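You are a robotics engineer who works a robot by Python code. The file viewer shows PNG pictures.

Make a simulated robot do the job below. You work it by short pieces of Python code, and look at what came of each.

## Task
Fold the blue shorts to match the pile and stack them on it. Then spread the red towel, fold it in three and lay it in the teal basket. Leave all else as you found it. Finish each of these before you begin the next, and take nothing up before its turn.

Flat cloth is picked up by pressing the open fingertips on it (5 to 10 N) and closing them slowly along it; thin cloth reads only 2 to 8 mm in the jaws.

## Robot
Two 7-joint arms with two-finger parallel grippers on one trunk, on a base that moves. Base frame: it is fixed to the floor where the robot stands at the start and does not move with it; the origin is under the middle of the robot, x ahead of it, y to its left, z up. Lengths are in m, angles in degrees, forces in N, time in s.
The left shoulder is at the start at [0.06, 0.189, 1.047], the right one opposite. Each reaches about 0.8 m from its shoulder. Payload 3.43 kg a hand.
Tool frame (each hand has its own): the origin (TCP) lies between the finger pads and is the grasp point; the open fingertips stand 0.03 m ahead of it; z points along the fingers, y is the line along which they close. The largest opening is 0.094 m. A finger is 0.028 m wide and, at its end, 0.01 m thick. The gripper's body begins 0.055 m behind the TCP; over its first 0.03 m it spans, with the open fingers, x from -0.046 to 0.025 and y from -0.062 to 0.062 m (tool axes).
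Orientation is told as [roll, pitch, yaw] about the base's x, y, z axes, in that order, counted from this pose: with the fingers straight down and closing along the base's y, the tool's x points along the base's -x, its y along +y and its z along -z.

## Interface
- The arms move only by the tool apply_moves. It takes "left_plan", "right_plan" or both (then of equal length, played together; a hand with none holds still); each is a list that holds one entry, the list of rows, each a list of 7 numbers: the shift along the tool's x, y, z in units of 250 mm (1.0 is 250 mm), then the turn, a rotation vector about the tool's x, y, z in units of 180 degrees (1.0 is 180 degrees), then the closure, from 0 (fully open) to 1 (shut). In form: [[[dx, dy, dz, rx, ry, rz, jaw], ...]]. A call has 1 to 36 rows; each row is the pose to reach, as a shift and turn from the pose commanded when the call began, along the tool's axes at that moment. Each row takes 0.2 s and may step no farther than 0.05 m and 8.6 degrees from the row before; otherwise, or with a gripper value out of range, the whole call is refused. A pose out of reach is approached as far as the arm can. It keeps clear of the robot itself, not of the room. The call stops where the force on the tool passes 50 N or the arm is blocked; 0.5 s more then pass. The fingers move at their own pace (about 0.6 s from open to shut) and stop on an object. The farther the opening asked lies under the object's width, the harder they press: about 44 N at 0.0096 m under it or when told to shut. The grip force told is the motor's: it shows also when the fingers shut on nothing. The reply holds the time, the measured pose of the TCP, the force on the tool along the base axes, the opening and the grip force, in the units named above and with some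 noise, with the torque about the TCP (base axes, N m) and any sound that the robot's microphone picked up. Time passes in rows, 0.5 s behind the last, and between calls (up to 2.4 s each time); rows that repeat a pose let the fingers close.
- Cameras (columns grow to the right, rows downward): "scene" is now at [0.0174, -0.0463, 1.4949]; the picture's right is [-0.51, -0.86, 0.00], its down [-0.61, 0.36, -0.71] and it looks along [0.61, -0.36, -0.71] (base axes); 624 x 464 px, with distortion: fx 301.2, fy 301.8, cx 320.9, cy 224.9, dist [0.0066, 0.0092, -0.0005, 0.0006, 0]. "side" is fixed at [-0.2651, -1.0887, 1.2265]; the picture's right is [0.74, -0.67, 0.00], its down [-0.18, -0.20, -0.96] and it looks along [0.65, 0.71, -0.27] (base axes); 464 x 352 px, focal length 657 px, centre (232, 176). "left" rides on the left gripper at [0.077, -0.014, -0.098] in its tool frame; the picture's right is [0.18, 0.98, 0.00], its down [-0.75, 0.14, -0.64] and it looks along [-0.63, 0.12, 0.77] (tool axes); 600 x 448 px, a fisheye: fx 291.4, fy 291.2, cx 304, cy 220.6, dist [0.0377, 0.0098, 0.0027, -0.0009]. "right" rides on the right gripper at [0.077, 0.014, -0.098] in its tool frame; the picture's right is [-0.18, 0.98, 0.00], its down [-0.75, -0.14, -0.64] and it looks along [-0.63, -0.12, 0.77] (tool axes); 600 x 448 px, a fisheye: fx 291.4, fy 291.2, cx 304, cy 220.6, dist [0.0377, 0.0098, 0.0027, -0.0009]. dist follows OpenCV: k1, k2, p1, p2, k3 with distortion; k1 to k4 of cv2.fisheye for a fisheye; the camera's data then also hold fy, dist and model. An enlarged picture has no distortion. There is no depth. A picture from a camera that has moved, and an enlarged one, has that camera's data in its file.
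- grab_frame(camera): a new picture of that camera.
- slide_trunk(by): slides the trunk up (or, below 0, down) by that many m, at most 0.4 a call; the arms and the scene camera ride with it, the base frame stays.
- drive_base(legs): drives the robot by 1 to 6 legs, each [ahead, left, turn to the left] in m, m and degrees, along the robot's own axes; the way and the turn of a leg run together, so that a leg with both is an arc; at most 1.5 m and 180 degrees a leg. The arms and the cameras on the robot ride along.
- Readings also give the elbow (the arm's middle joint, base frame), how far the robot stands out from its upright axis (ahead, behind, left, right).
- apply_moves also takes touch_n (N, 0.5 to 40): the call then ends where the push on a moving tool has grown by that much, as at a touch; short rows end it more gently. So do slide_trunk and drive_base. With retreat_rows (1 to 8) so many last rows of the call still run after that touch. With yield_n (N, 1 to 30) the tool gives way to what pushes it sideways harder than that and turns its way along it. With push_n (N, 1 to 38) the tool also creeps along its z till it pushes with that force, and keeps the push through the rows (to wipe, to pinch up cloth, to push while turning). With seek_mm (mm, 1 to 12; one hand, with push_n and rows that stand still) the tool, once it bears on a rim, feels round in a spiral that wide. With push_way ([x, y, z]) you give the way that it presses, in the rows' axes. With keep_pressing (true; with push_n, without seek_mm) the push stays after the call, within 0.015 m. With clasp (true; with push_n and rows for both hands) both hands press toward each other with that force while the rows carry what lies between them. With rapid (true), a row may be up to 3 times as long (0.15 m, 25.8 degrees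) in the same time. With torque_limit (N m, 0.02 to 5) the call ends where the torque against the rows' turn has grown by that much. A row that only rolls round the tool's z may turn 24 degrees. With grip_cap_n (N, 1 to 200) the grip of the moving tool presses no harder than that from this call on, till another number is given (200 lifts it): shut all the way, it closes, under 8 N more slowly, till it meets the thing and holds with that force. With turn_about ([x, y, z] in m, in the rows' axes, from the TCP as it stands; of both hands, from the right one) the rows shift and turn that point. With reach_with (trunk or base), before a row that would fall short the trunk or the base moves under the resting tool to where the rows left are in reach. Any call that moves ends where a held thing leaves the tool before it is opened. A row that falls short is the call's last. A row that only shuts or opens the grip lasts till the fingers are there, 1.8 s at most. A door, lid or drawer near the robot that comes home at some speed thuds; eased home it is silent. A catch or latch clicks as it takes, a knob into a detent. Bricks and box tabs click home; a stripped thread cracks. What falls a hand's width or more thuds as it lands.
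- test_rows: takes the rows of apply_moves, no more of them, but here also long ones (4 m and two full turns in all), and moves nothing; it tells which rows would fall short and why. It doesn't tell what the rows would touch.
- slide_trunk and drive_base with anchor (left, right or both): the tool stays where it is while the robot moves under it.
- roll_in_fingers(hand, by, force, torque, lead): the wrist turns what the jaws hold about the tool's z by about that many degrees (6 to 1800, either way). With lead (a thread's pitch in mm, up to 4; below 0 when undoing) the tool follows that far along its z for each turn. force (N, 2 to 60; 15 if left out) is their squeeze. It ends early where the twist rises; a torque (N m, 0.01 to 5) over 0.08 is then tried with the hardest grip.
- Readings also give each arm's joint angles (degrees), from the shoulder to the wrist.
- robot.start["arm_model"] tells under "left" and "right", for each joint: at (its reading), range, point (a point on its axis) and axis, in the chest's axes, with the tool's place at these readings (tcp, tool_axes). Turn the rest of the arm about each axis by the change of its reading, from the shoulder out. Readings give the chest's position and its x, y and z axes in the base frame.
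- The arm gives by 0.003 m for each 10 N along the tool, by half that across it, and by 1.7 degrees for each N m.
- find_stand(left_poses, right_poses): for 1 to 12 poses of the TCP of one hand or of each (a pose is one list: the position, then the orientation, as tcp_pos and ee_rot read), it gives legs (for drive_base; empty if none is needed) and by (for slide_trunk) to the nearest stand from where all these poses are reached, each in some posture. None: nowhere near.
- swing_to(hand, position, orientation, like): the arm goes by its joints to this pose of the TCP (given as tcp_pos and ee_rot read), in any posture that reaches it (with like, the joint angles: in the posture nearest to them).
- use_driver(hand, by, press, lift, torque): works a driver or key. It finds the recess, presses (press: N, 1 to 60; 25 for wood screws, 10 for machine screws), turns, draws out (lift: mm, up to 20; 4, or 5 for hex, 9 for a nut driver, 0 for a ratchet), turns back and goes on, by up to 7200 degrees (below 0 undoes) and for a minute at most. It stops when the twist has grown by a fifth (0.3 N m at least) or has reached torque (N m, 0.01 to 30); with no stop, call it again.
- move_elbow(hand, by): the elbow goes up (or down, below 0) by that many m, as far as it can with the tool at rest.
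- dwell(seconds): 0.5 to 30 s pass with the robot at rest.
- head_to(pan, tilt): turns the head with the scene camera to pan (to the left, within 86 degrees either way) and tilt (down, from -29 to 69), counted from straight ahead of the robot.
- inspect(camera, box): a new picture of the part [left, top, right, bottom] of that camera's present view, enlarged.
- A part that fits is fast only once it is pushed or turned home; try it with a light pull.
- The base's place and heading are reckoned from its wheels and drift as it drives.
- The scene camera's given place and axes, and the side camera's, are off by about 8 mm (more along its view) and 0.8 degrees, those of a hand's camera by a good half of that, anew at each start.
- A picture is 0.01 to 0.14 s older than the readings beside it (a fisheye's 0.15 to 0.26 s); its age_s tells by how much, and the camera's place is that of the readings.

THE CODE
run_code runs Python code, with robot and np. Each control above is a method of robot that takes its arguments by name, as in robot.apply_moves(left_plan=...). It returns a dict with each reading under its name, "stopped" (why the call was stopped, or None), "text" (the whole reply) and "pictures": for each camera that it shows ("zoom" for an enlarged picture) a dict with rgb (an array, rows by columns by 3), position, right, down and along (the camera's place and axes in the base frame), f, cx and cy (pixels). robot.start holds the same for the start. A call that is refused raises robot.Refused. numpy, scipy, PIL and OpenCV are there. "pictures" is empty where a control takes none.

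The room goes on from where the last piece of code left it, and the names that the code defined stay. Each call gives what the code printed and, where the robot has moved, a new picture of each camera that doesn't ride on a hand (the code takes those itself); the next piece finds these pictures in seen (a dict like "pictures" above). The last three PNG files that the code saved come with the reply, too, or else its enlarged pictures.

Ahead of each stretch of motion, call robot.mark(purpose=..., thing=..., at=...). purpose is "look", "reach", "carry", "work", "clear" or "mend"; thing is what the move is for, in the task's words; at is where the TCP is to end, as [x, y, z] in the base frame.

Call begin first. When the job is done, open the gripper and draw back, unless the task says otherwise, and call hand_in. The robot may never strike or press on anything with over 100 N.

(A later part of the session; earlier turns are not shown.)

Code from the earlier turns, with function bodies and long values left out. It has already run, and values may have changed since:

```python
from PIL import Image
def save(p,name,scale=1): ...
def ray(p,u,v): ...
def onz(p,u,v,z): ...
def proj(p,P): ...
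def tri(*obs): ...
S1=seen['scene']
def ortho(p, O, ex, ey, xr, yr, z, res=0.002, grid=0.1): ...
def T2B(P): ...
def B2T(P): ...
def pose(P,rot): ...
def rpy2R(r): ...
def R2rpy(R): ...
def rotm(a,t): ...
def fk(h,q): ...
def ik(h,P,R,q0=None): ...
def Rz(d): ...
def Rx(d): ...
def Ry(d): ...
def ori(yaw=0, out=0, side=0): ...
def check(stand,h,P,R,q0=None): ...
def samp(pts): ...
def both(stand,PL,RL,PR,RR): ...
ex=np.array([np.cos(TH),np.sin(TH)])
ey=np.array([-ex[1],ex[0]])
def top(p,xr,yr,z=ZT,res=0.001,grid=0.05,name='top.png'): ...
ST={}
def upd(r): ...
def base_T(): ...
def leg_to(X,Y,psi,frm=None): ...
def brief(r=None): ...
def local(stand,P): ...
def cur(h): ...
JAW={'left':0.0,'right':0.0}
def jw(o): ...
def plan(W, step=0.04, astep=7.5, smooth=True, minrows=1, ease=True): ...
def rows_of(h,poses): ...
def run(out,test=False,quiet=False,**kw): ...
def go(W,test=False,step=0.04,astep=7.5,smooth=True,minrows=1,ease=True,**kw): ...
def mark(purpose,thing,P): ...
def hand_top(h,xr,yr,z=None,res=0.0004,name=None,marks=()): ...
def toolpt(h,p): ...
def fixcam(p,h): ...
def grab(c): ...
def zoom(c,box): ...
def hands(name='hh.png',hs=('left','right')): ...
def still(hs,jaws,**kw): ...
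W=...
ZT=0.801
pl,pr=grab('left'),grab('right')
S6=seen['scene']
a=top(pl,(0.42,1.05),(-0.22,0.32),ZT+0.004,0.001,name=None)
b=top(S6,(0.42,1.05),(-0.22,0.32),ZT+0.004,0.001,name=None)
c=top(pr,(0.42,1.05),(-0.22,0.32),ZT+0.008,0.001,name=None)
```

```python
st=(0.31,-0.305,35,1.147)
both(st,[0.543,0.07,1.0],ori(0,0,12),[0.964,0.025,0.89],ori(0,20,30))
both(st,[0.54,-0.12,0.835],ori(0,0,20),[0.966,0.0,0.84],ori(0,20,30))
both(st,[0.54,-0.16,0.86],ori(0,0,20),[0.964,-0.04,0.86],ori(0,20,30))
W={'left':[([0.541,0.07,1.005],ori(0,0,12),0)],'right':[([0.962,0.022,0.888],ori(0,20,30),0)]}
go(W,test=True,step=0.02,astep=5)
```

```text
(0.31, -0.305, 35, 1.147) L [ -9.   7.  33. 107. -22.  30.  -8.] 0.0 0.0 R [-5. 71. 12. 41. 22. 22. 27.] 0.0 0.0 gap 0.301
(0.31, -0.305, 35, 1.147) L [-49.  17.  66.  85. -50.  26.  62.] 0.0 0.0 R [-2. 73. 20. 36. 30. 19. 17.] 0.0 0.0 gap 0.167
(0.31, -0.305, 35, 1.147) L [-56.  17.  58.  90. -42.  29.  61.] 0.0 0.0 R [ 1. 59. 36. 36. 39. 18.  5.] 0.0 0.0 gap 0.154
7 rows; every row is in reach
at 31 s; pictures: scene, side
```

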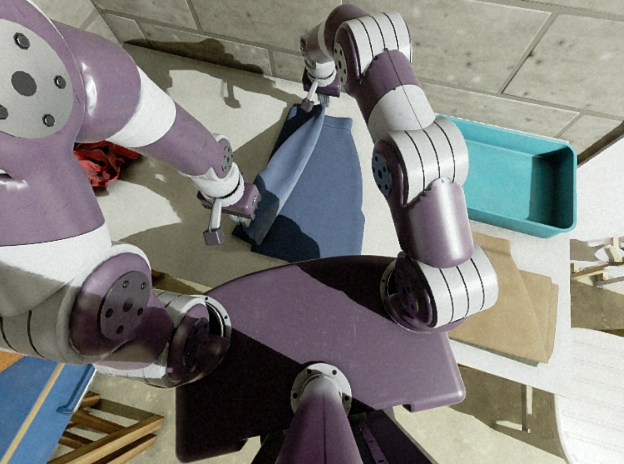

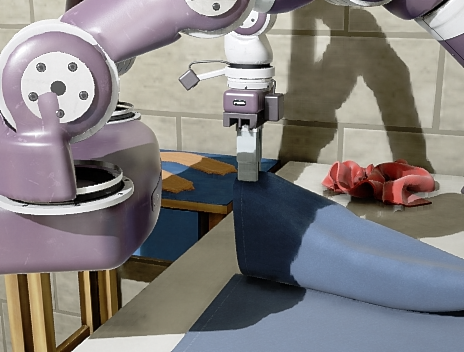

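```python
mark('work','blue shorts',[0.541,0.07,1.005])
go(W,step=0.02,astep=5)
upd(robot.drive_base(legs=[leg_to(0.31,-0.305,35)],anchor='both'));brief()
pl,pr=hands();S7=grab('scene')
a=top(pl,(0.42,1.05),(-0.22,0.32),ZT+0.004,0.001,name=None);b=top(S7,(0.42,1.05),(-0.22,0.32),ZT+0.004,0.001,name=None);c=top(pr,(0.42,1.05),(-0.22,0.32),ZT+0.008,0.001,name=None)
Image.fromarray(np.hstack([a,b,c])).save('top.png')
```

```text
t=33.7 stop=None base=[ 0.332 -0.084 25.2  ] chest=1.145
 left P=[0.5417 0.0701 1.0052] rot=[11.8 -0.2  0.1] F=[ 1.   0.  -0.4] open=0.0032 grip=43.5 q=[-44.2, 8.0, 11.8, 136.5, -23.5, 29.4, 40.0]
 right P=[0.9616 0.0224 0.8872] rot=[ 31.6 -17.2 -10.3] F=[-0.9  0.9  0.6] open=0.0051 grip=44.3 q=[4.9, 37.9, 48.5, 55.3, 69.2, 20.0, -36.9]
t=39.0 stop=None base=[ 0.313 -0.308 35.3  ] chest=1.145
 left P=[0.5404 0.0718 1.005 ] rot=[12.1 -0.2  0.1] F=[ 0.8 -0.4 -0.6] open=0.0032 grip=44.1 q=[-8.4, 19.7, 6.9, 122.6, -24.2, 26.9, -5.5]
 right P=[0.9597 0.0252 0.8877] rot=[ 31.3 -17.3 -10.2] F=[-1.1  1.2  0.4] open=0.0051 grip=43.8 q=[-4.8, 74.2, 1.7, 51.7, 24.2, 19.3, 25.0]
at 40 s; pictures: scene, side, hh.png, top.png
```

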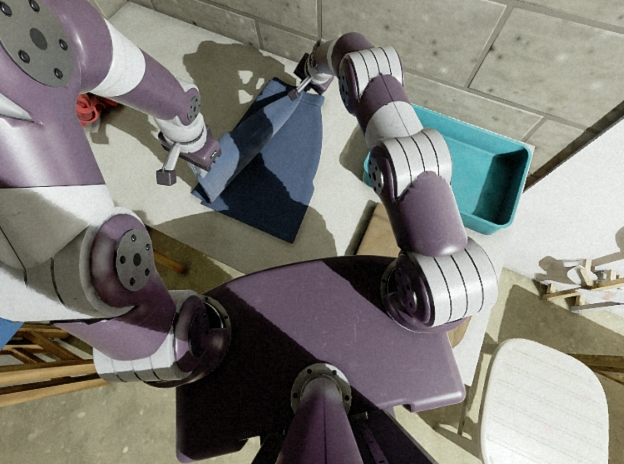

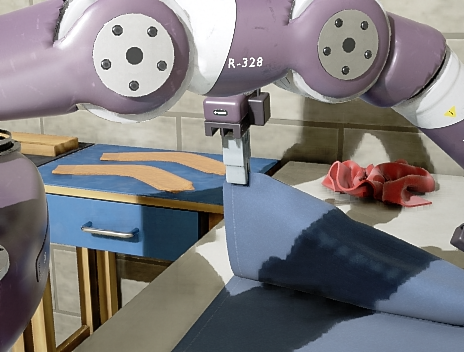

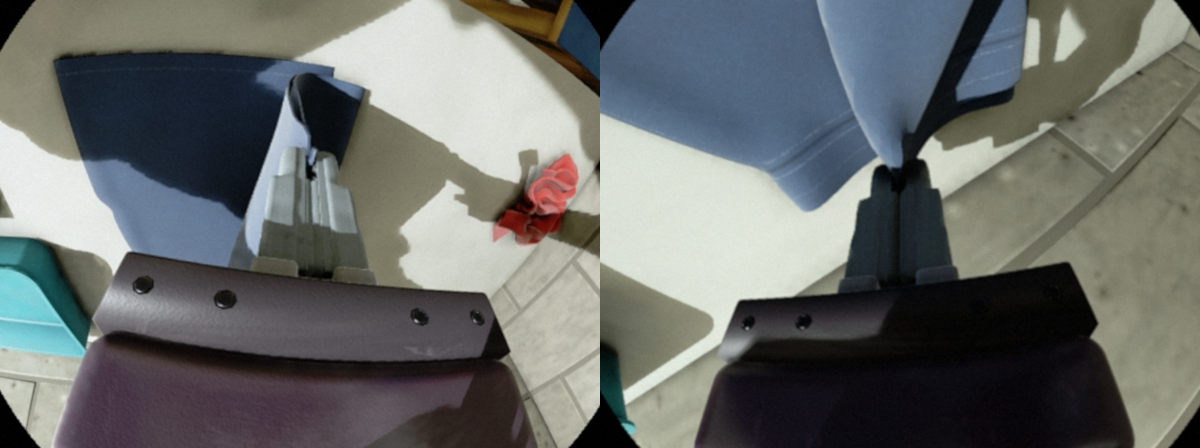

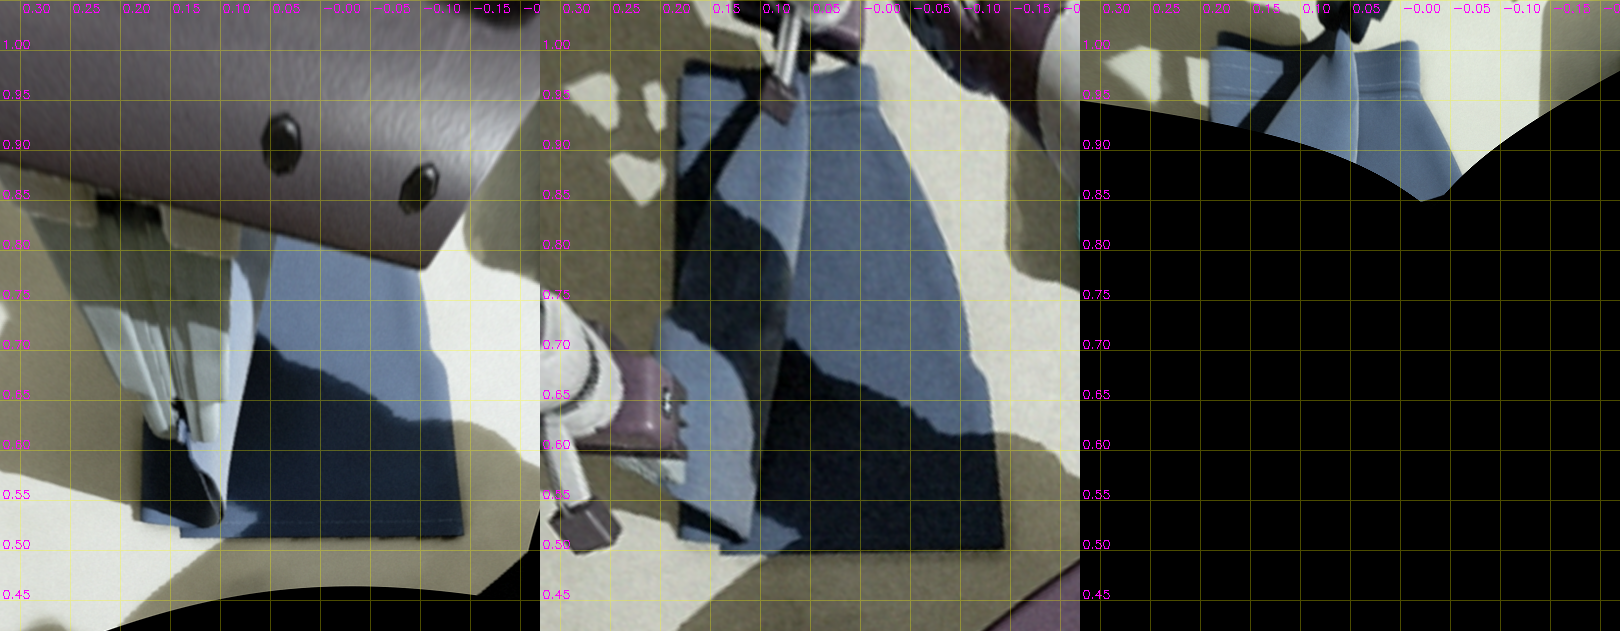

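```python
mark('work','blue shorts',[0.537,-0.112,0.852])
W={'left':[([0.539,0.0,0.985],ori(0,0,16),0),([0.537,-0.07,0.925],ori(0,0,20),0),([0.536,-0.112,0.852],ori(0,0,22),0)],
   'right':[([0.961,0.018,0.882],None,0),([0.963,0.008,0.87],None,0),([0.965,0.002,0.855],None,0)]}
go(W,test=True,step=0.02)
go(W,step=0.02)
pl,pr=hands();S7=grab('scene')
def tops(ps,xr,yr,z,res=0.001,name='top.png'):
    Image.fromarray(np.hstack([top(p,xr,yr,z,res,name=None) for p in ps])).save(name)
tops([pl,S7,pr],(0.42,1.05),(-0.22,0.28),ZT+0.008)
```

```text
13 rows; every row is in reach
t=42.5 stop=None base=[ 0.313 -0.308 35.3  ] chest=1.145
 left P=[ 0.5371 -0.113   0.8513] rot=[22.  -0.2 -0.3] F=[2.5 1.3 0.5] open=0.0032 grip=44.1 q=[-49.4, 27.4, 42.4, 104.7, -65.0, 23.8, 77.8]
 right P=[9.646e-01 7.000e-04 8.545e-01] rot=[ 31.4 -17.2 -10.2] F=[-2.7  0.5  0.5] open=0.0051 grip=43.5 q=[-2.6, 74.4, 6.7, 50.8, 34.5, 16.4, 12.7]
at 43 s; pictures: scene, side, hh.png, top.png
```

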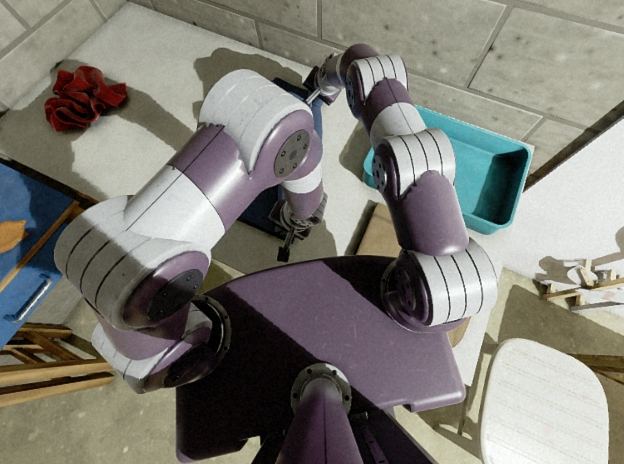

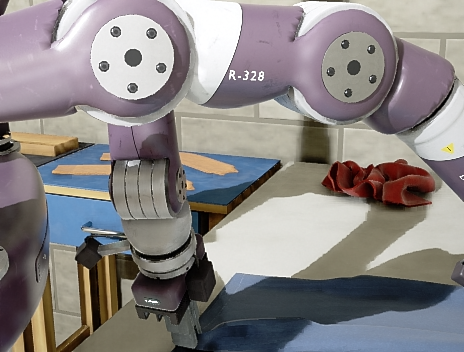

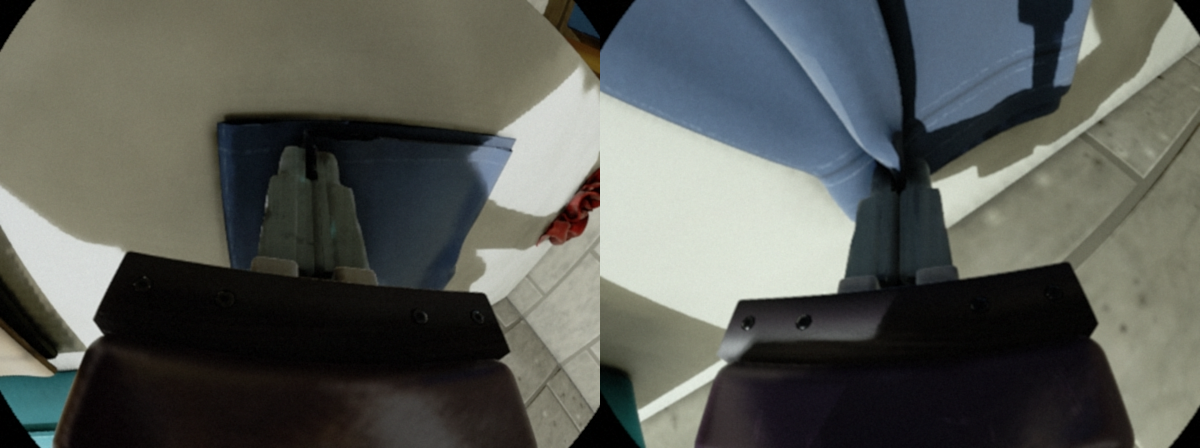

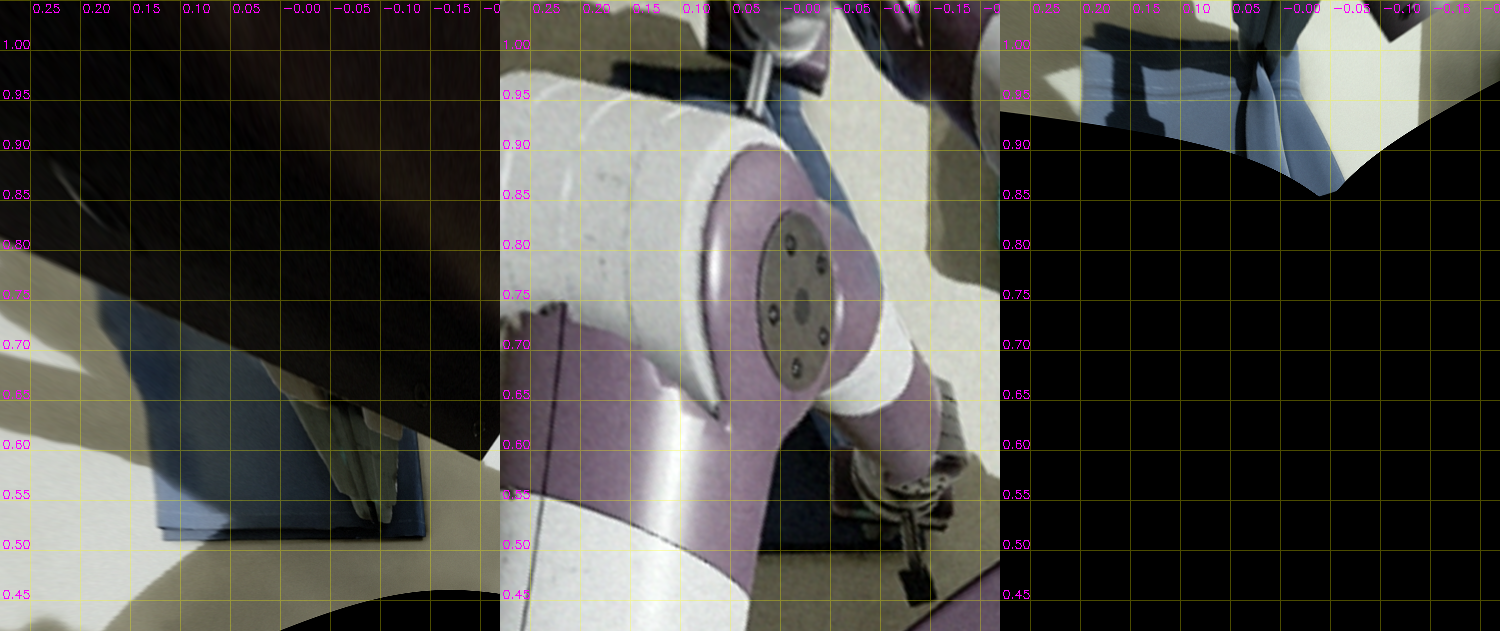

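```python
mark('clear','blue shorts',[0.537,-0.15,0.93])
still(('left','right'),[jw(0.026)])
W={'left':[([0.537,-0.148,0.860],None,0.026),([0.545,-0.16,0.93],ori(0,0,12),0.03)],
   'right':[([0.963,-0.035,0.864],None,0.026),([0.93,-0.06,0.94],ori(0,20,20),0.03)]}
go(W,step=0.018)
pl,pr=hands();S7=grab('scene')
tops([pl,S7,pr],(0.42,1.05),(-0.22,0.28),ZT+0.008)
```

```text
t=43.5 stop=None base=[ 0.313 -0.308 35.3  ] chest=1.145
 left P=[ 0.5359 -0.1126  0.8514] rot=[21.9 -0.2 -0.3] F=[ 0.4 -0.1  0.4] open=0.0262 grip=0.0 q=[-49.3, 27.2, 42.7, 104.8, -65.2, 23.7, 77.9]
 right P=[0.9657 0.0014 0.8544] rot=[ 31.4 -17.2 -10.2] F=[-0.3  0.9  0.6] open=0.0260 grip=0.0 q=[-2.5, 75.0, 6.1, 50.5, 33.7, 16.8, 13.5]
t=45.3 stop=None base=[ 0.313 -0.308 35.3  ] chest=1.145
 left P=[ 0.5369 -0.1444  0.8591] rot=[21.9 -0.2 -0.3] F=[0.4 0.  0.3] open=0.0262 grip=0.0 q=[-55.0, 28.7, 38.5, 105.9, -56.9, 25.0, 75.0]
 right P=[ 0.9607 -0.0416  0.8701] rot=[ 29.9 -17.5  -9.8] F=[-0.2  0.7  0.7] open=0.0260 grip=0.0 q=[0.5, 62.5, 16.7, 57.6, 44.5, 14.1, -0.8]
at 45 s; pictures: scene, side, hh.png, top.png
```

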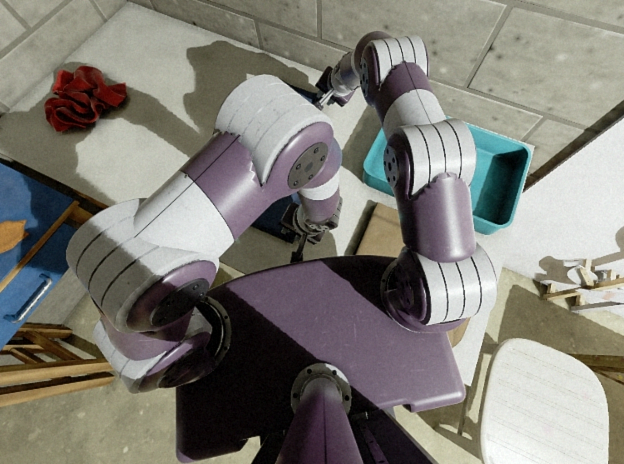

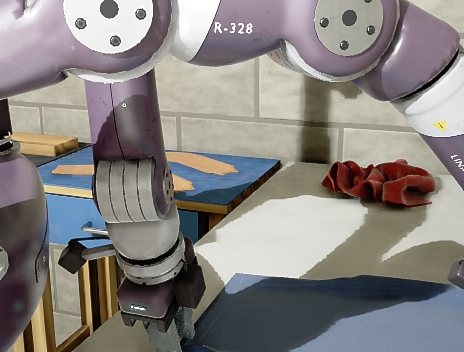

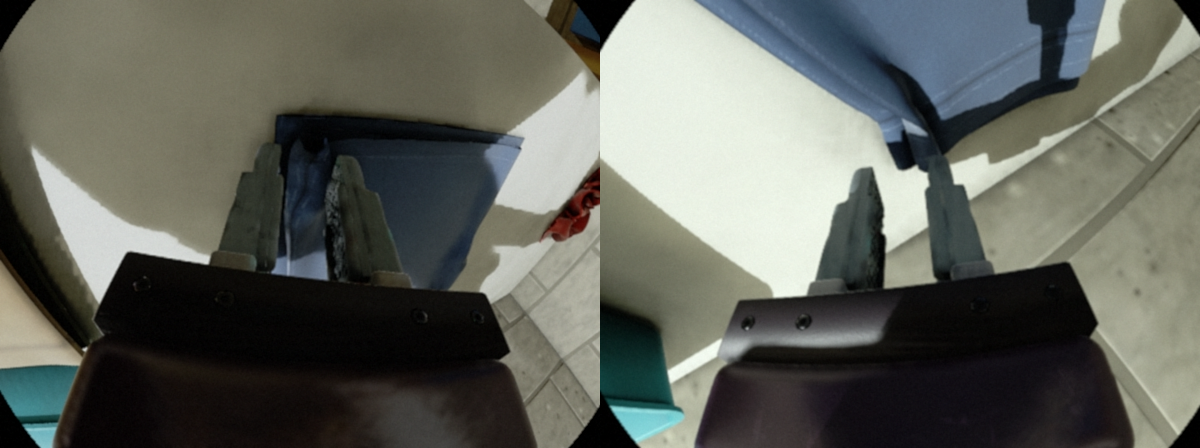

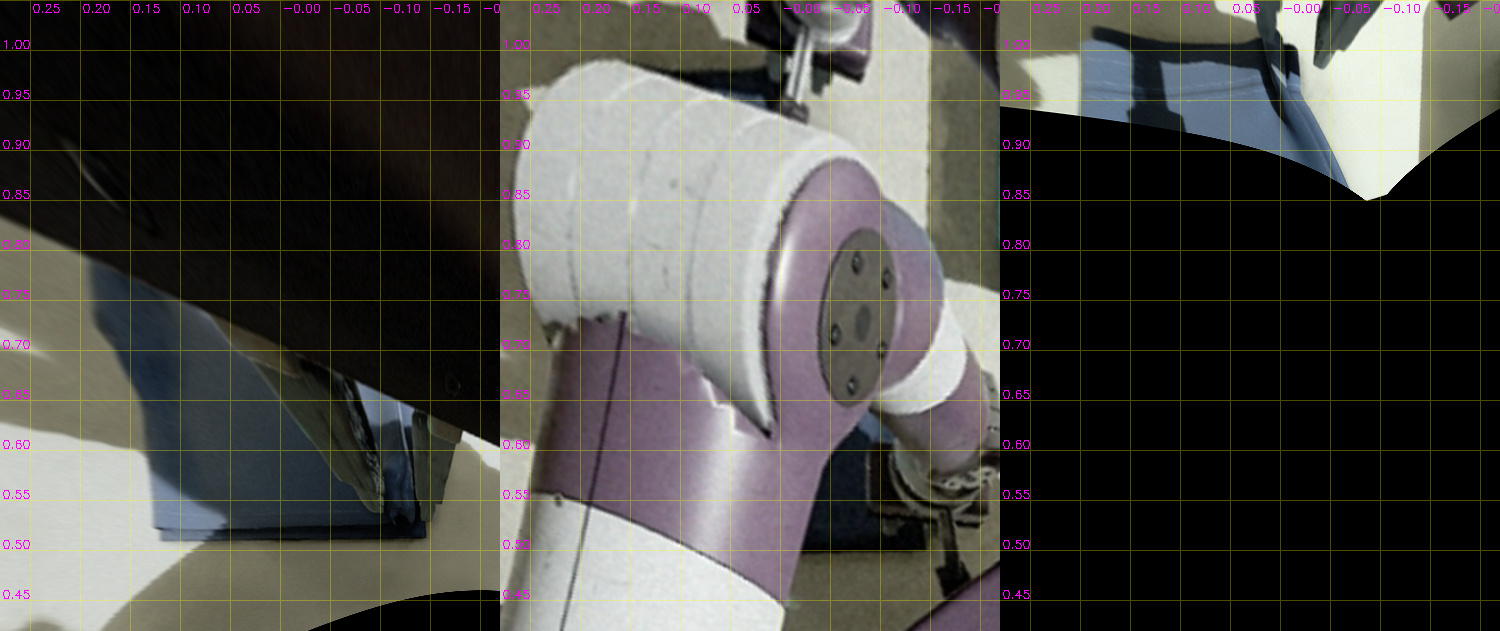

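```python
print(ST['text'])
a=zoom('left',[220,70,400,290]);b=zoom('right',[210,30,390,250])
n=min(a['rgb'].shape[0],b['rgb'].shape[0])
Image.fromarray(np.hstack([a['rgb'][:n],b['rgb'][:n]]).astype(np.uint8)).save('hh.png')
```

```text
clock: 45.3
left_tcp_pos: [0.1274, -0.5412, 0.8591]
left_ee_rot: [21.9, -0.2, -62.0]
left_ft_force: [0.2, -0.3, 0.3]
left_ft_torque: [0.03, 0.04, 0.02]
left_opening: 0.0262
left_grip_force: 0.0
left_joint angles: [-55.0, 28.7, 38.5, 105.9, -56.9, 25.0, 75.0]
left_elbow: [0.0478, -0.5091, 1.3139]
left hand out of reach, approached as far as the arm can: row 3 (row 3: the arm would meet the robot's body; short by 0.009 m and 1.0 degrees)
right_tcp_pos: [0.4188, -0.8656, 0.8701]
right_ee_rot: [29.9, -17.5, -71.5]
right_ft_force: [0.5, 0.5, 0.7]
right_ft_torque: [-0.04, 0.12, -0.04]
right_opening: 0.026
right_grip_force: 0.0
right_joint angles: [0.5, 62.5, 16.7, 57.6, 44.5, 14.1, -0.8]
right_elbow: [0.1161, -0.7511, 1.2151]
left joints allow a turn about the tool's z of: [260.0, -120.0]
right joints allow a turn about the tool's z of: [180.0, -200.0]
trunk travel left (down, up): [-0.717, 0.273]
robot x, y, heading: [-0.1231, -0.4221, -26.4]
stands out: [0.72, 0.26, 0.28, 0.26]
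chest position: [-0.1233, -0.4198, 1.1449]
chest axes: [[0.8961, -0.4438, -0.0019], [0.4438, 0.8961, 0.0008], [0.0013, -0.0016, 1.0]]
head pan, tilt: [-10.1, 68.8]
at 45 s; pictures: hh.png
```

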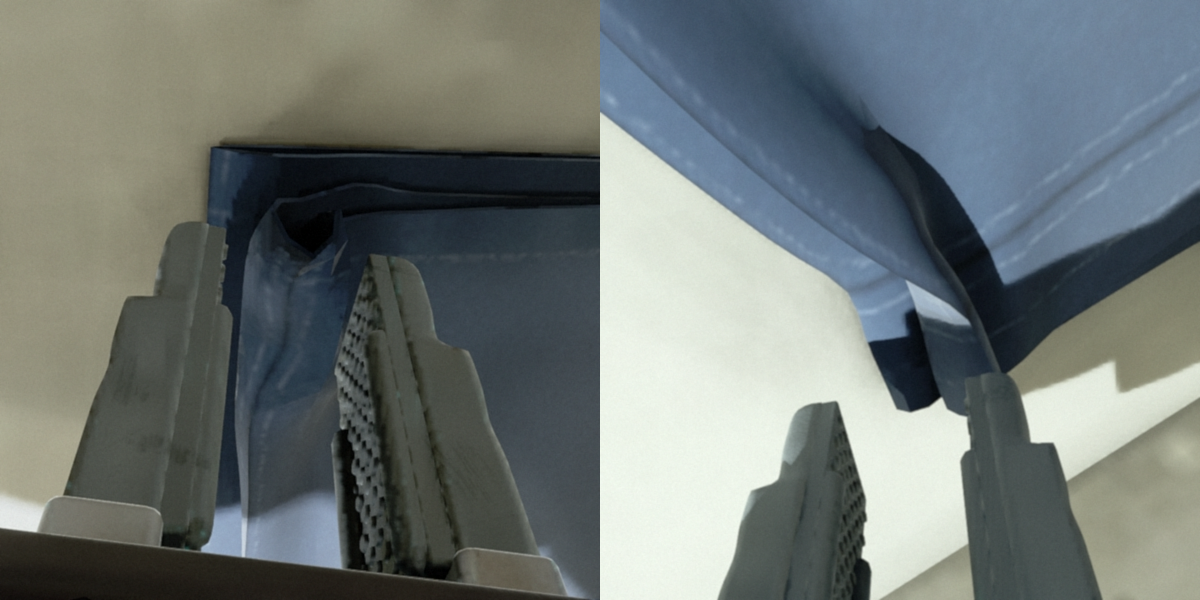

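```python
_b=brief
def brief(r=None):
    _b()
    for l in ST['text'].split('\n'):
        if any(w in l for w in('reach','sound','heard','bump','thud','short')): print('  !!',l)
def loc2T(p,R=None):
    b=base_T();P=Rz(b[2])@np.array(p)+[b[0],b[1],0];return P if R is None else (P,Rz(b[2])@R)
PL,RL=loc2T([0.44,0.20,1.0],ori(-75));PR,RR=loc2T([0.46,-0.2,1.0],ori(70))
W={'left':[([0.545,-0.135,0.92],ori(0,0,14),0.03),(PL,RL,0.065)],'right':[([0.95,-0.05,0.93],ori(5,18,24),0.03),(PR,RR,0.065)]}
print(PL,PR)
go(W,test=True)
for h,P,R in(('left',[0.722,0.15,0.835],ori(-90)),('right',[0.722,-0.085,0.835],ori(90))):
    for X in(0.17,0.2,0.23): print(h,X,[np.round(v,1) for v in check((X,0.03,0,1.145),h,P,R)[:3]])
```

```text
[0.55681825 0.10898548 1.        ] [ 0.80428405 -0.20591241  1.        ]
18 rows; left hand would fall short: row 1, 2 (row 1: the arm would meet the robot's body; short by 0.027 m and 3.0 degrees; another posture of the arm reaches the last pose; with reach_with the robot looks for a place from which the rows are in reach)
left 0.17 [array([ -8. ,  59.1,  18.9,  62.5,  -0. ,  39.6, -82. ]), np.float64(0.0), np.float64(0.0)]
left 0.2 [array([ -8.5,  52.8,  23.6,  69.9,  -0. ,  33.8, -81.5]), np.float64(0.0), np.float64(0.0)]
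left 0.23 [array([ -9.1,  47.2,  27.8,  76.5,  -0. ,  28.5, -80.9]), np.float64(0.0), np.float64(0.0)]
right 0.17 [array([ -8.5,  59.2,  18.8,  62.4,   0. ,  39.7, -81.6]), np.float64(0.0), np.float64(0.0)]
right 0.2 [array([ -9. ,  52.9,  23.5,  69.8,   0.1,  33.9, -81. ]), np.float64(0.0), np.float64(0.0)]
right 0.23 [array([ -9.6,  47.3,  27.7,  76.4,   0.1,  28.6, -80.4]), np.float64(0.0), np.float64(0.0)]
at 45 s; pictures: scene, side
```

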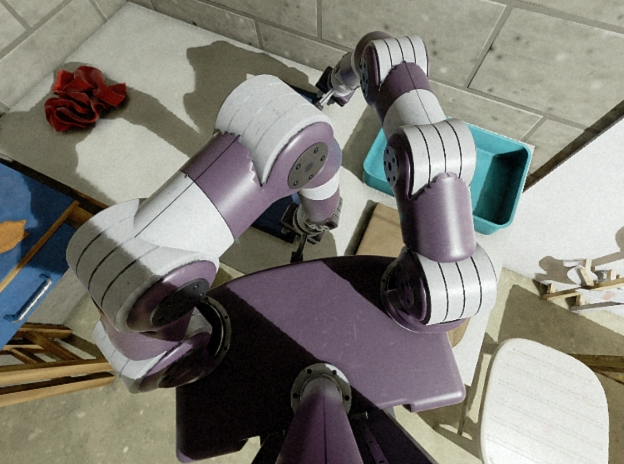

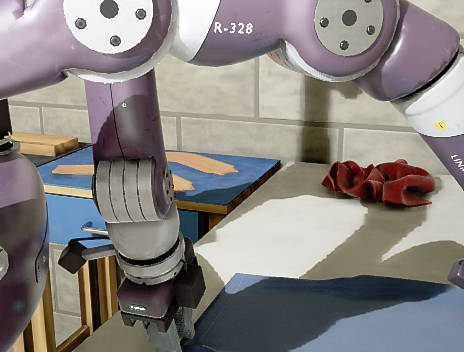

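```python
W={'left':[([0.555,-0.135,0.885],ori(-10,0,18),0.03),([0.575,-0.10,0.93],ori(-18,0,10),0.035),(PL,RL,0.065)],'right':[([0.955,-0.046,0.895],ori(2,19,27),0.03),([0.93,-0.06,0.94],ori(12,15,20),0.035),(PR,RR,0.065)]}
go(W,test=True)
```

```text
19 rows; every row is in reach
at 45 s; pictures: scene, side
```

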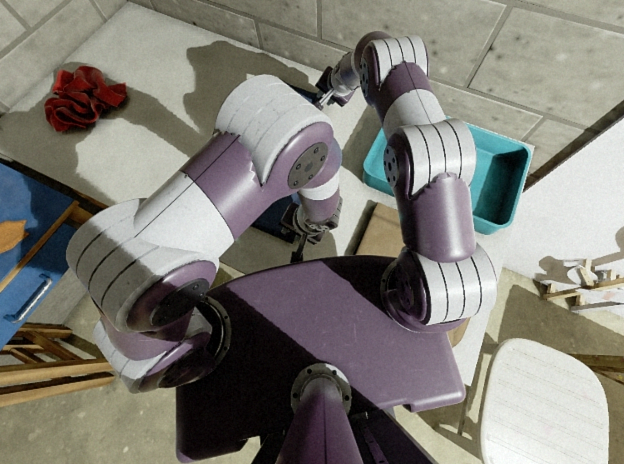

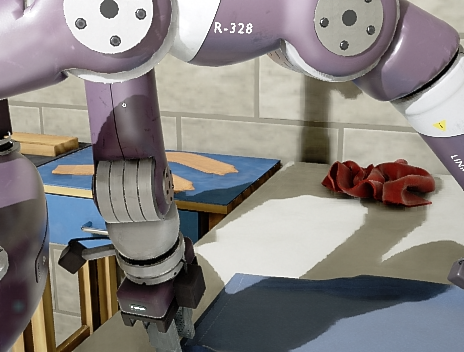

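```python
mark('clear','blue shorts',PL)
go(W)
mark('reach','blue shorts',[0.63,0.23,1.0])
upd(robot.drive_base(legs=[leg_to(0.19,0.03,0)]));brief()
pl,pr=hands();S8=grab('scene')
Z8=zoom('scene',[150,60,420,260]);save(Z8,'z.png',1.5)
tops([pl,Z8,pr],(0.42,1.05),(-0.22,0.28),ZT+0.01)
```

```text
t=50.2 stop=None base=[ 0.313 -0.308 35.3  ] chest=1.145
 left P=[0.5554 0.1089 0.9994] rot=[  0.   -0.2 -39.5] F=[-0.3 -0.1  0.1] open=0.0654 grip=0.0 q=[1.4, 31.0, -1.2, 113.5, 0.4, 36.5, -76.6]
 right P=[ 0.8036 -0.2054  1.0007] rot=[-1.000e-01  0.000e+00  1.051e+02] F=[0.1 0.3 0.4] open=0.0640 grip=0.0 q=[1.9, 23.1, 19.1, 96.0, -0.1, 41.6, -71.6]
t=52.7 stop=None base=[ 0.188  0.025 -0.9  ] chest=1.145
 left P=[0.6311 0.215  0.9994] rot=[  0.    0.  -75.6] F=[-0.3  0.3 -0.3] open=0.0654 grip=0.1 q=[1.2, 31.1, -1.2, 113.5, 0.1, 36.5, -76.1]
 right P=[ 0.6467 -0.1842  1.0007] rot=[-0.1  0.  69. ] F=[ 0.2 -0.   0.2] open=0.0640 grip=0.0 q=[1.9, 23.1, 19.1, 96.0, -0.1, 41.6, -71.6]
at 53 s; pictures: scene, side, hh.png, z.png, top.png
```

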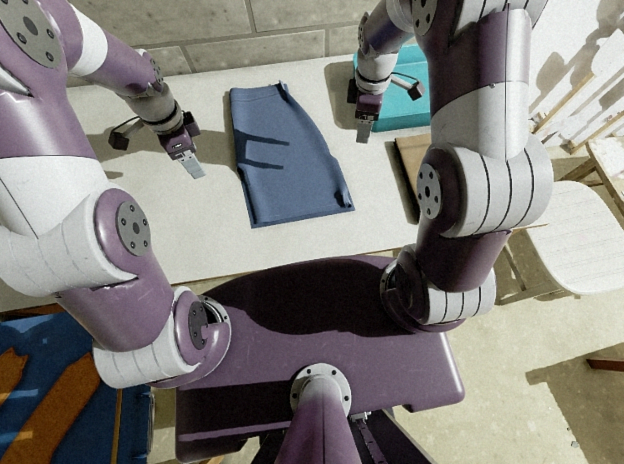

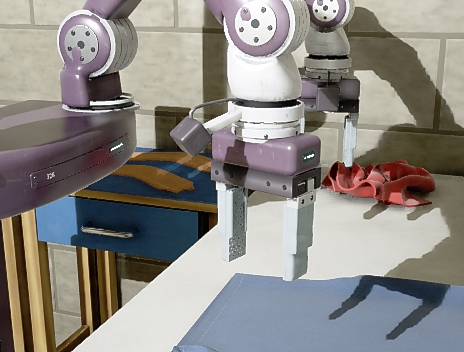

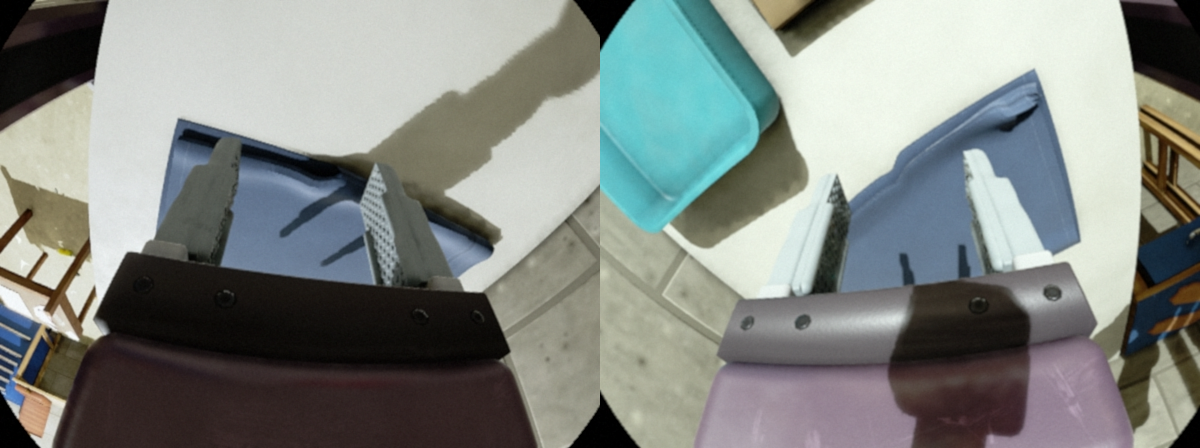

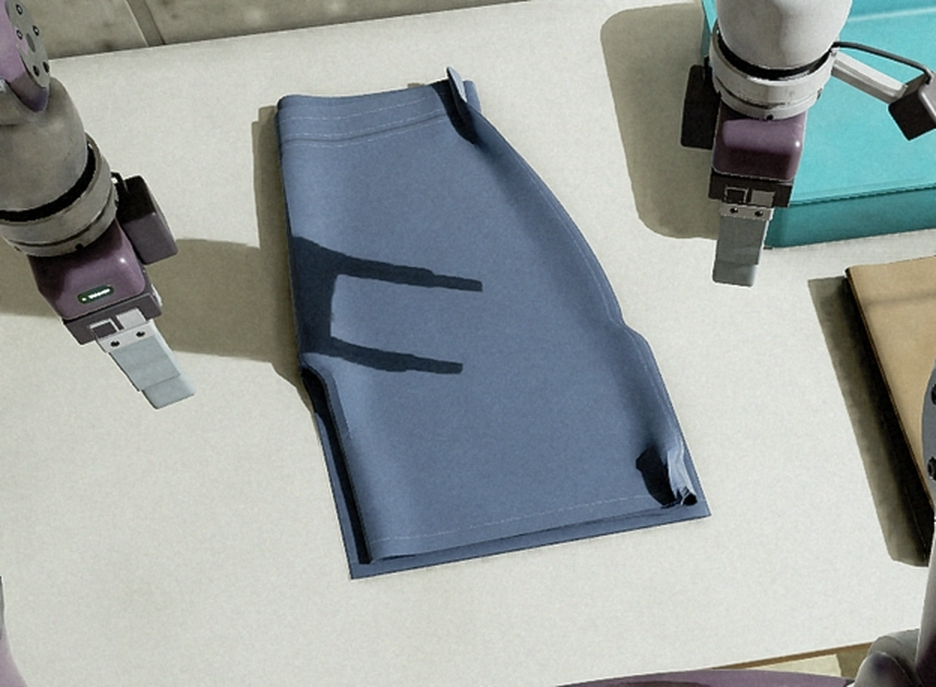

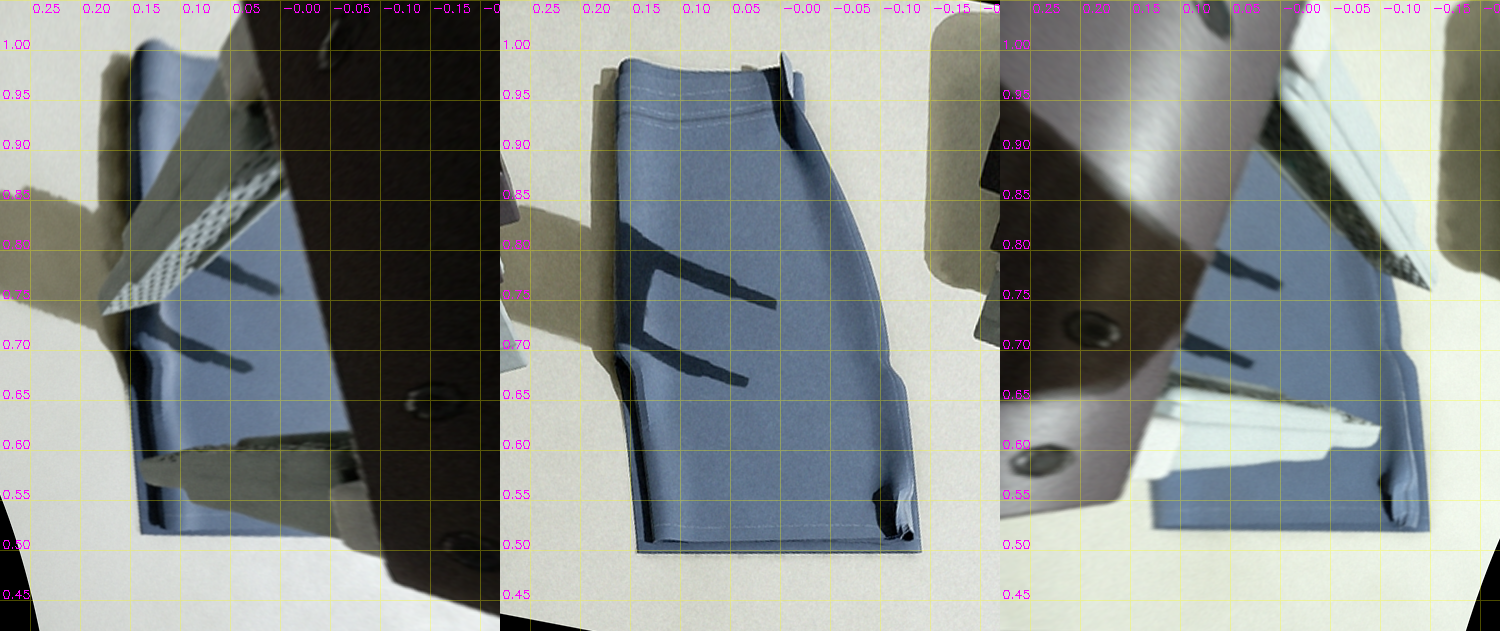

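```python
mark('reach','blue shorts',[0.725,0.135,0.84])
W={'left':[([0.715,0.145,0.92],ori(-88),0.066),([0.725,0.134,0.868],ori(-90),0.066)],'right':[([0.715,-0.095,0.92],ori(87),0.066),([0.725,-0.083,0.868],ori(90),0.066)]}
go(W,test=True)
go(W,step=0.035)
pl,pr=hands()
a=ortho(pl,(0,0),ex,ey,(0.5,0.95),(0.0,0.25),ZT+0.015,0.0006,0.02);b=ortho(pr,(0,0),ex,ey,(0.5,0.95),(-0.2,0.05),ZT+0.01,0.0006,0.02)
Image.fromarray(np.hstack([a,b])).save('top.png')
```

```text
5 rows; every row is in reach
t=54.9 stop=None base=[ 0.188  0.026 -0.9  ] chest=1.145
 left P=[0.7249 0.1358 0.8677] rot=[  0.   -0.1 -90. ] F=[-0.2  0.1 -0.1] open=0.0654 grip=0.1 q=[-8.6, 60.5, -0.5, 84.0, 0.0, 35.8, -80.8]
 right P=[ 0.7251 -0.0823  0.8682] rot=[ 0.2  0.1 89.9] F=[ 0.1  0.  -0.1] open=0.0671 grip=0.2 q=[-10.5, 53.1, 17.1, 70.5, -0.1, 39.5, -80.1]
at 55 s; pictures: scene, side, hh.png, top.png
```

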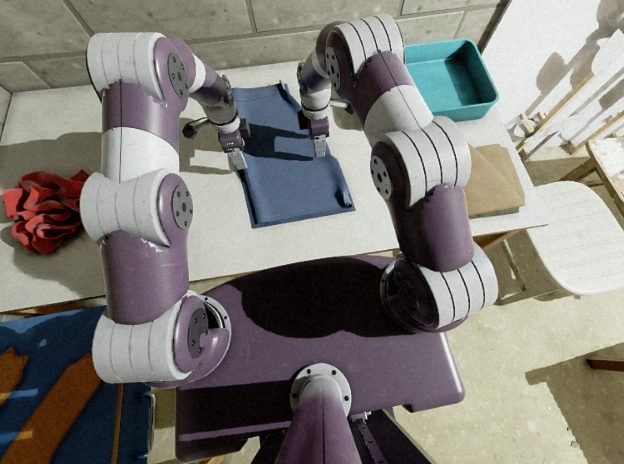

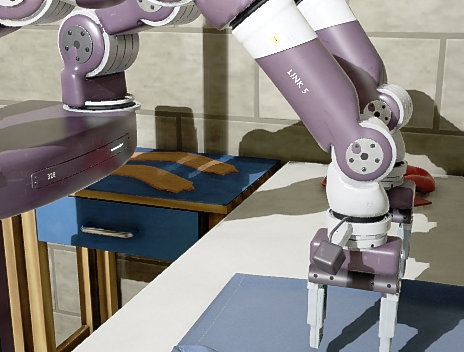

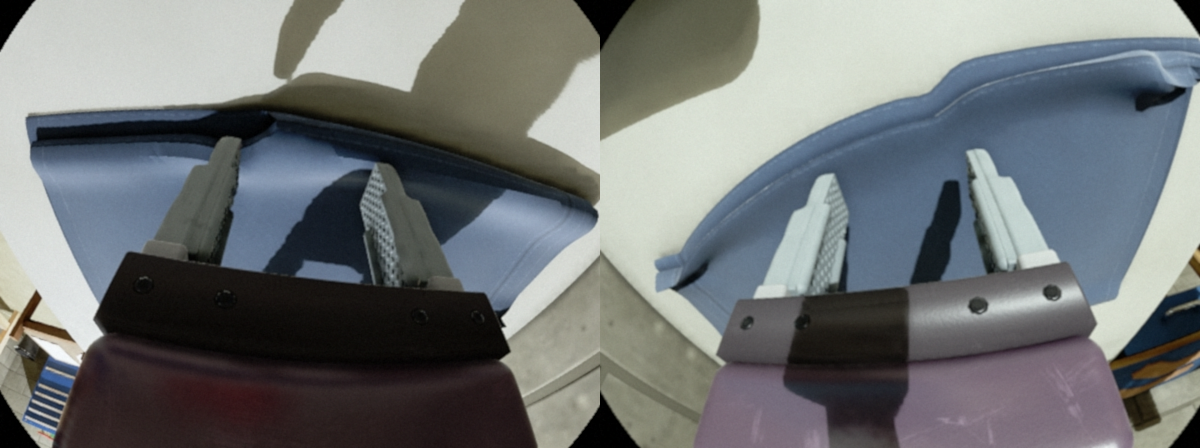

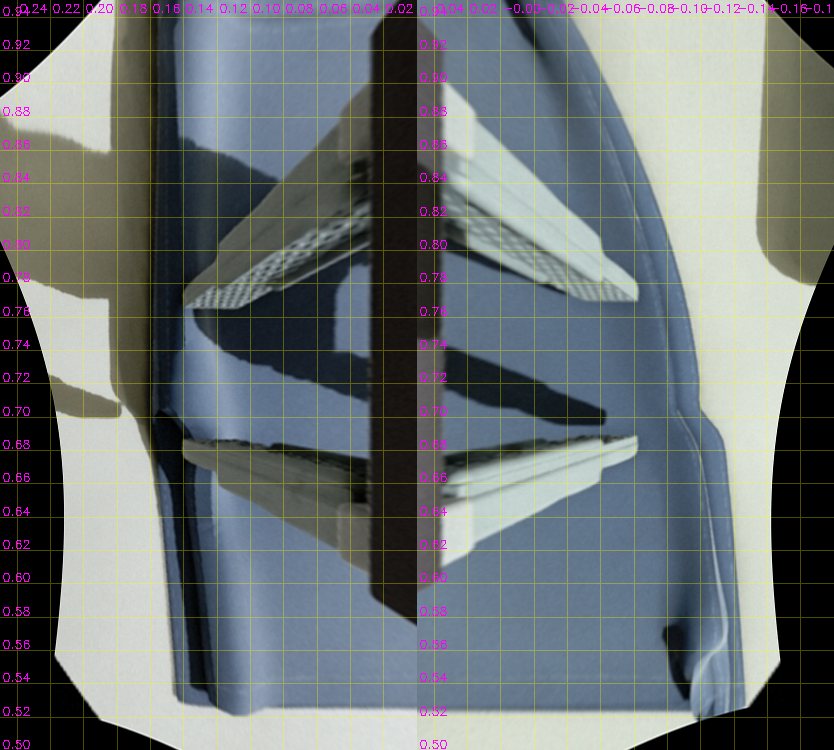

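```python
mark('reach','blue shorts',[0.729,0.138,0.838])
go({'left':[([0.729,0.138,0.846],ori(-90),0.066)],'right':[([0.729,-0.089,0.848],ori(90),0.066)]},step=0.012,quiet=True)
still(('left','right'),[jw(0.066)]*6,push_n=8)
def pinch(hs,o0,push=7,n=10):
    os_=np.linspace(o0,0.014,n+1)[1:]
    rows=[[0.00002*(i+1)*(-1)**i,0,0,0,0,0,jw(o)] for i,o in enumerate(os_)]+[[0,0,0,0,0,0,1.0]]*2
    r=upd(robot.apply_moves(**{h+'_plan':[rows] for h in hs},push_n=push))
    for h in hs: JAW[h]=1.0
    brief()
    if r['stopped'] and 'left the tool' in r['stopped']:
        o=max(ST[h+'_opening'] for h in hs)
        if o>0.024: return pinch(hs,o,push,max(2,int((o-0.014)/0.005)))
        still(hs,[1.0,1.0],push_n=push)
mark('work','blue shorts',[0.729,0.138,0.838])
pinch(('left','right'),0.066,8)
a=zoom('left',[200,60,420,280]);b=zoom('right',[190,60,410,280])
Image.fromarray(np.hstack([a['rgb'],b['rgb']]).astype(np.uint8)).save('hh.png')
```

```text
t=57.6 stop=None base=[ 0.188  0.026 -0.9  ] chest=1.145
 left P=[0.7287 0.1382 0.8367] rot=[  0.4   0.  -90. ] F=[-1.3  0.7  6.7] open=0.0652 grip=0.0 q=[-8.2, 65.2, 0.3, 80.3, -0.1, 33.8, -81.0]
 right P=[ 0.7292 -0.0888  0.841 ] rot=[-0.1 -0.1 90.4] F=[-0.8 -1.5  8.4] open=0.0642 grip=0.7 q=[-9.5, 57.6, 17.2, 67.3, 0.2, 37.7, -81.7]
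t=67.6 stop=None base=[ 0.188  0.026 -0.9  ] chest=1.145
 left P=[0.7303 0.1367 0.8391] rot=[  0.5   0.1 -89.7] F=[ 1.8 -1.2  8.6] open=0.0084 grip=42.7 q=[-8.4, 64.9, 0.3, 80.1, -0.3, 34.1, -80.3]
 right P=[ 0.7304 -0.0886  0.8417] rot=[-0.4 -0.3 90.4] F=[0.5 1.7 8.2] open=0.0080 grip=30.4 q=[-9.5, 57.2, 17.4, 67.5, 0.4, 37.4, -81.9]
at 68 s; pictures: scene, side, hh.png
```

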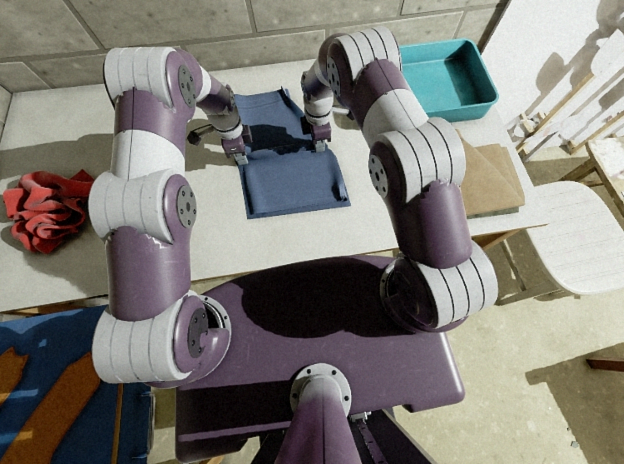

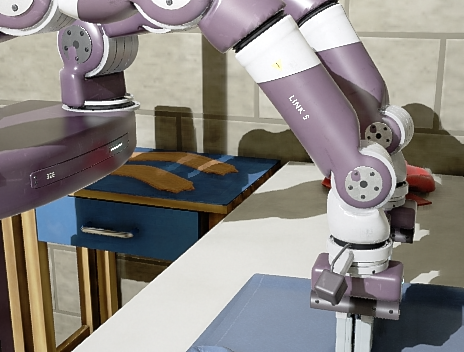

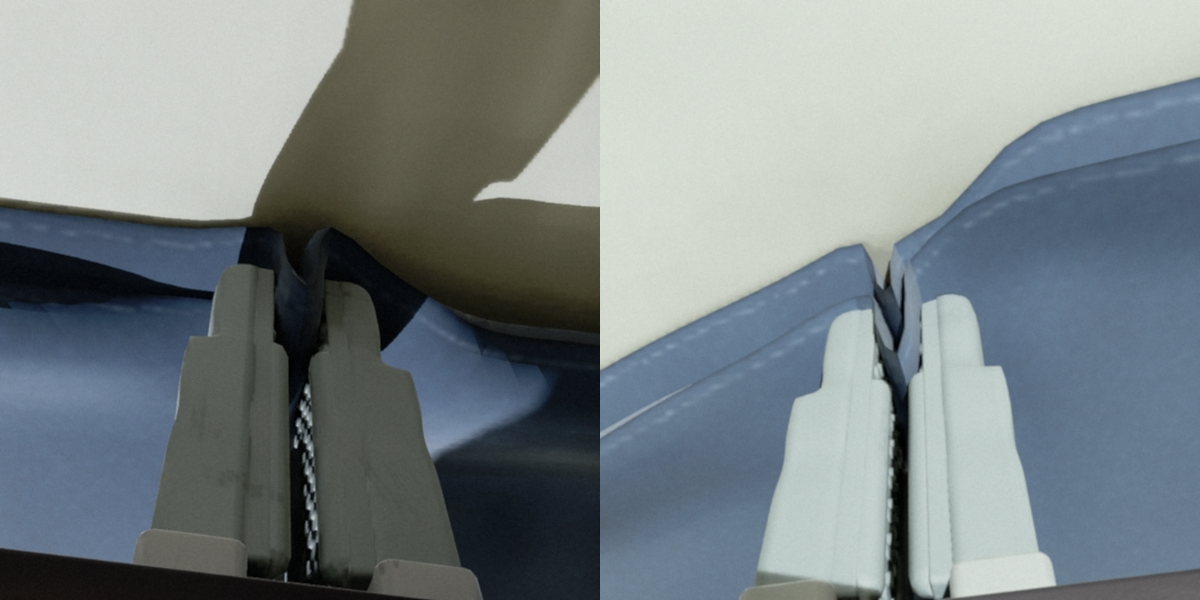

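```python
S9=seen['scene']
Z9=zoom('scene',[380,20,560,230]);save(Z9,'z.png',1.5)
for zz in(0.42,0.46,0.5):
    print(zz,B2T(onz(S9,580,296,zz)).round(2),B2T(onz(S9,527,225,zz)).round(2),B2T(onz(S1,528,362,zz)).round(2),B2T(onz(S1,465,290,zz)).round(2))
print('leg',B2T(onz(S9,588,365,0)).round(2),'stool foot',B2T(onz(S1,487,398,0)).round(2))
def oriL(t): return Ry(-t)@ori(-90)
def oriR(t): return Ry(-t)@ori(90)
for st in[(0.08,-0.36,0,1.145),(0.08,-0.36,0,1.22),(0.05,-0.36,0,1.2)]:
    for X,z,t in[(0.68,1.13,30),(0.56,0.98,35),(0.445,0.865,45)]:
        both(st,[X,-0.31,z],oriL(t),[X,-0.535,z],oriR(t))
```

```text
0.42 [ 0.17 -0.95  0.42] [ 0.46 -0.89  0.42] [ 0.22 -0.89  0.42] [ 0.53 -0.87  0.42]
0.46 [ 0.17 -0.92  0.46] [ 0.46 -0.85  0.46] [ 0.21 -0.86  0.46] [ 0.51 -0.84  0.46]
0.5 [ 0.17 -0.89  0.5 ] [ 0.45 -0.82  0.5 ] [ 0.21 -0.83  0.5 ] [ 0.49 -0.81  0.5 ]
leg [-0.14 -1.19  0.  ] stool foot [ 0.22 -0.91  0.  ]
(0.08, -0.36, 0, 1.145) L [-18.  26.  15.  73. -14.  38. -63.] 0.0 0.0 R [ -2.  21.  16.  79.  -2.  33. -87.] 0.0 0.0 gap 0.225
(0.08, -0.36, 0, 1.145) L [-25.  -8.  74.  75. -64.  15.  -6.] 0.0 0.0 R [ -3.   9.  39. 109.   7. -12. -95.] 0.0 0.0 gap 0.225
(0.08, -0.36, 0, 1.145) L [ -41.   -6.   94.   84. -133.   40.   82.] 0.0 0.0 R [ -5.  12.  73. 109.   4. -59. -89.] 0.0 0.0 gap 0.225
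(0.08, -0.36, 0, 1.22) L [-18.  28.  22.  75. -19.  27. -57.] 0.0 0.0 R [ -2.  25.  22.  82.  -2.  22. -86.] 0.0 0.0 gap 0.225
(0.08, -0.36, 0, 1.22) L [-25.  -5.  94.  55. -75.  14.   6.] 0.0 0.0 R [ -3.  19.  47. 101.   4. -22. -91.] 0.0 0.0 gap 0.225
(0.08, -0.36, 0, 1.22) L [ -41.   18.   94.   69. -140.   46.   91.] 0.0 0.0 R [ -5.  30.  77.  92.   4. -65. -88.] 0.0 0.0 gap 0.223
(0.05, -0.36, 0, 1.2) L [-17.  34.  16.  68. -15.  34. -63.] 0.0 0.0 R [ -2.  30.  18.  74.  -2.  28. -87.] 0.0 0.0 gap 0.225
(0.05, -0.36, 0, 1.2) L [-23.  -2.  93.  47. -53.  16. -19.] 0.0 0.0 R [ -2.  20.  42.  98.   5. -16. -93.] 0.0 0.0 gap 0.225
(0.05, -0.36, 0, 1.2) L [ -36.   13.   94.   68. -140.   41.   85.] 0.0 0.0 R [ -4.  28.  72.  95.   3. -59. -89.] 0.0 0.0 gap 0.225
at 68 s; pictures: z.png
```

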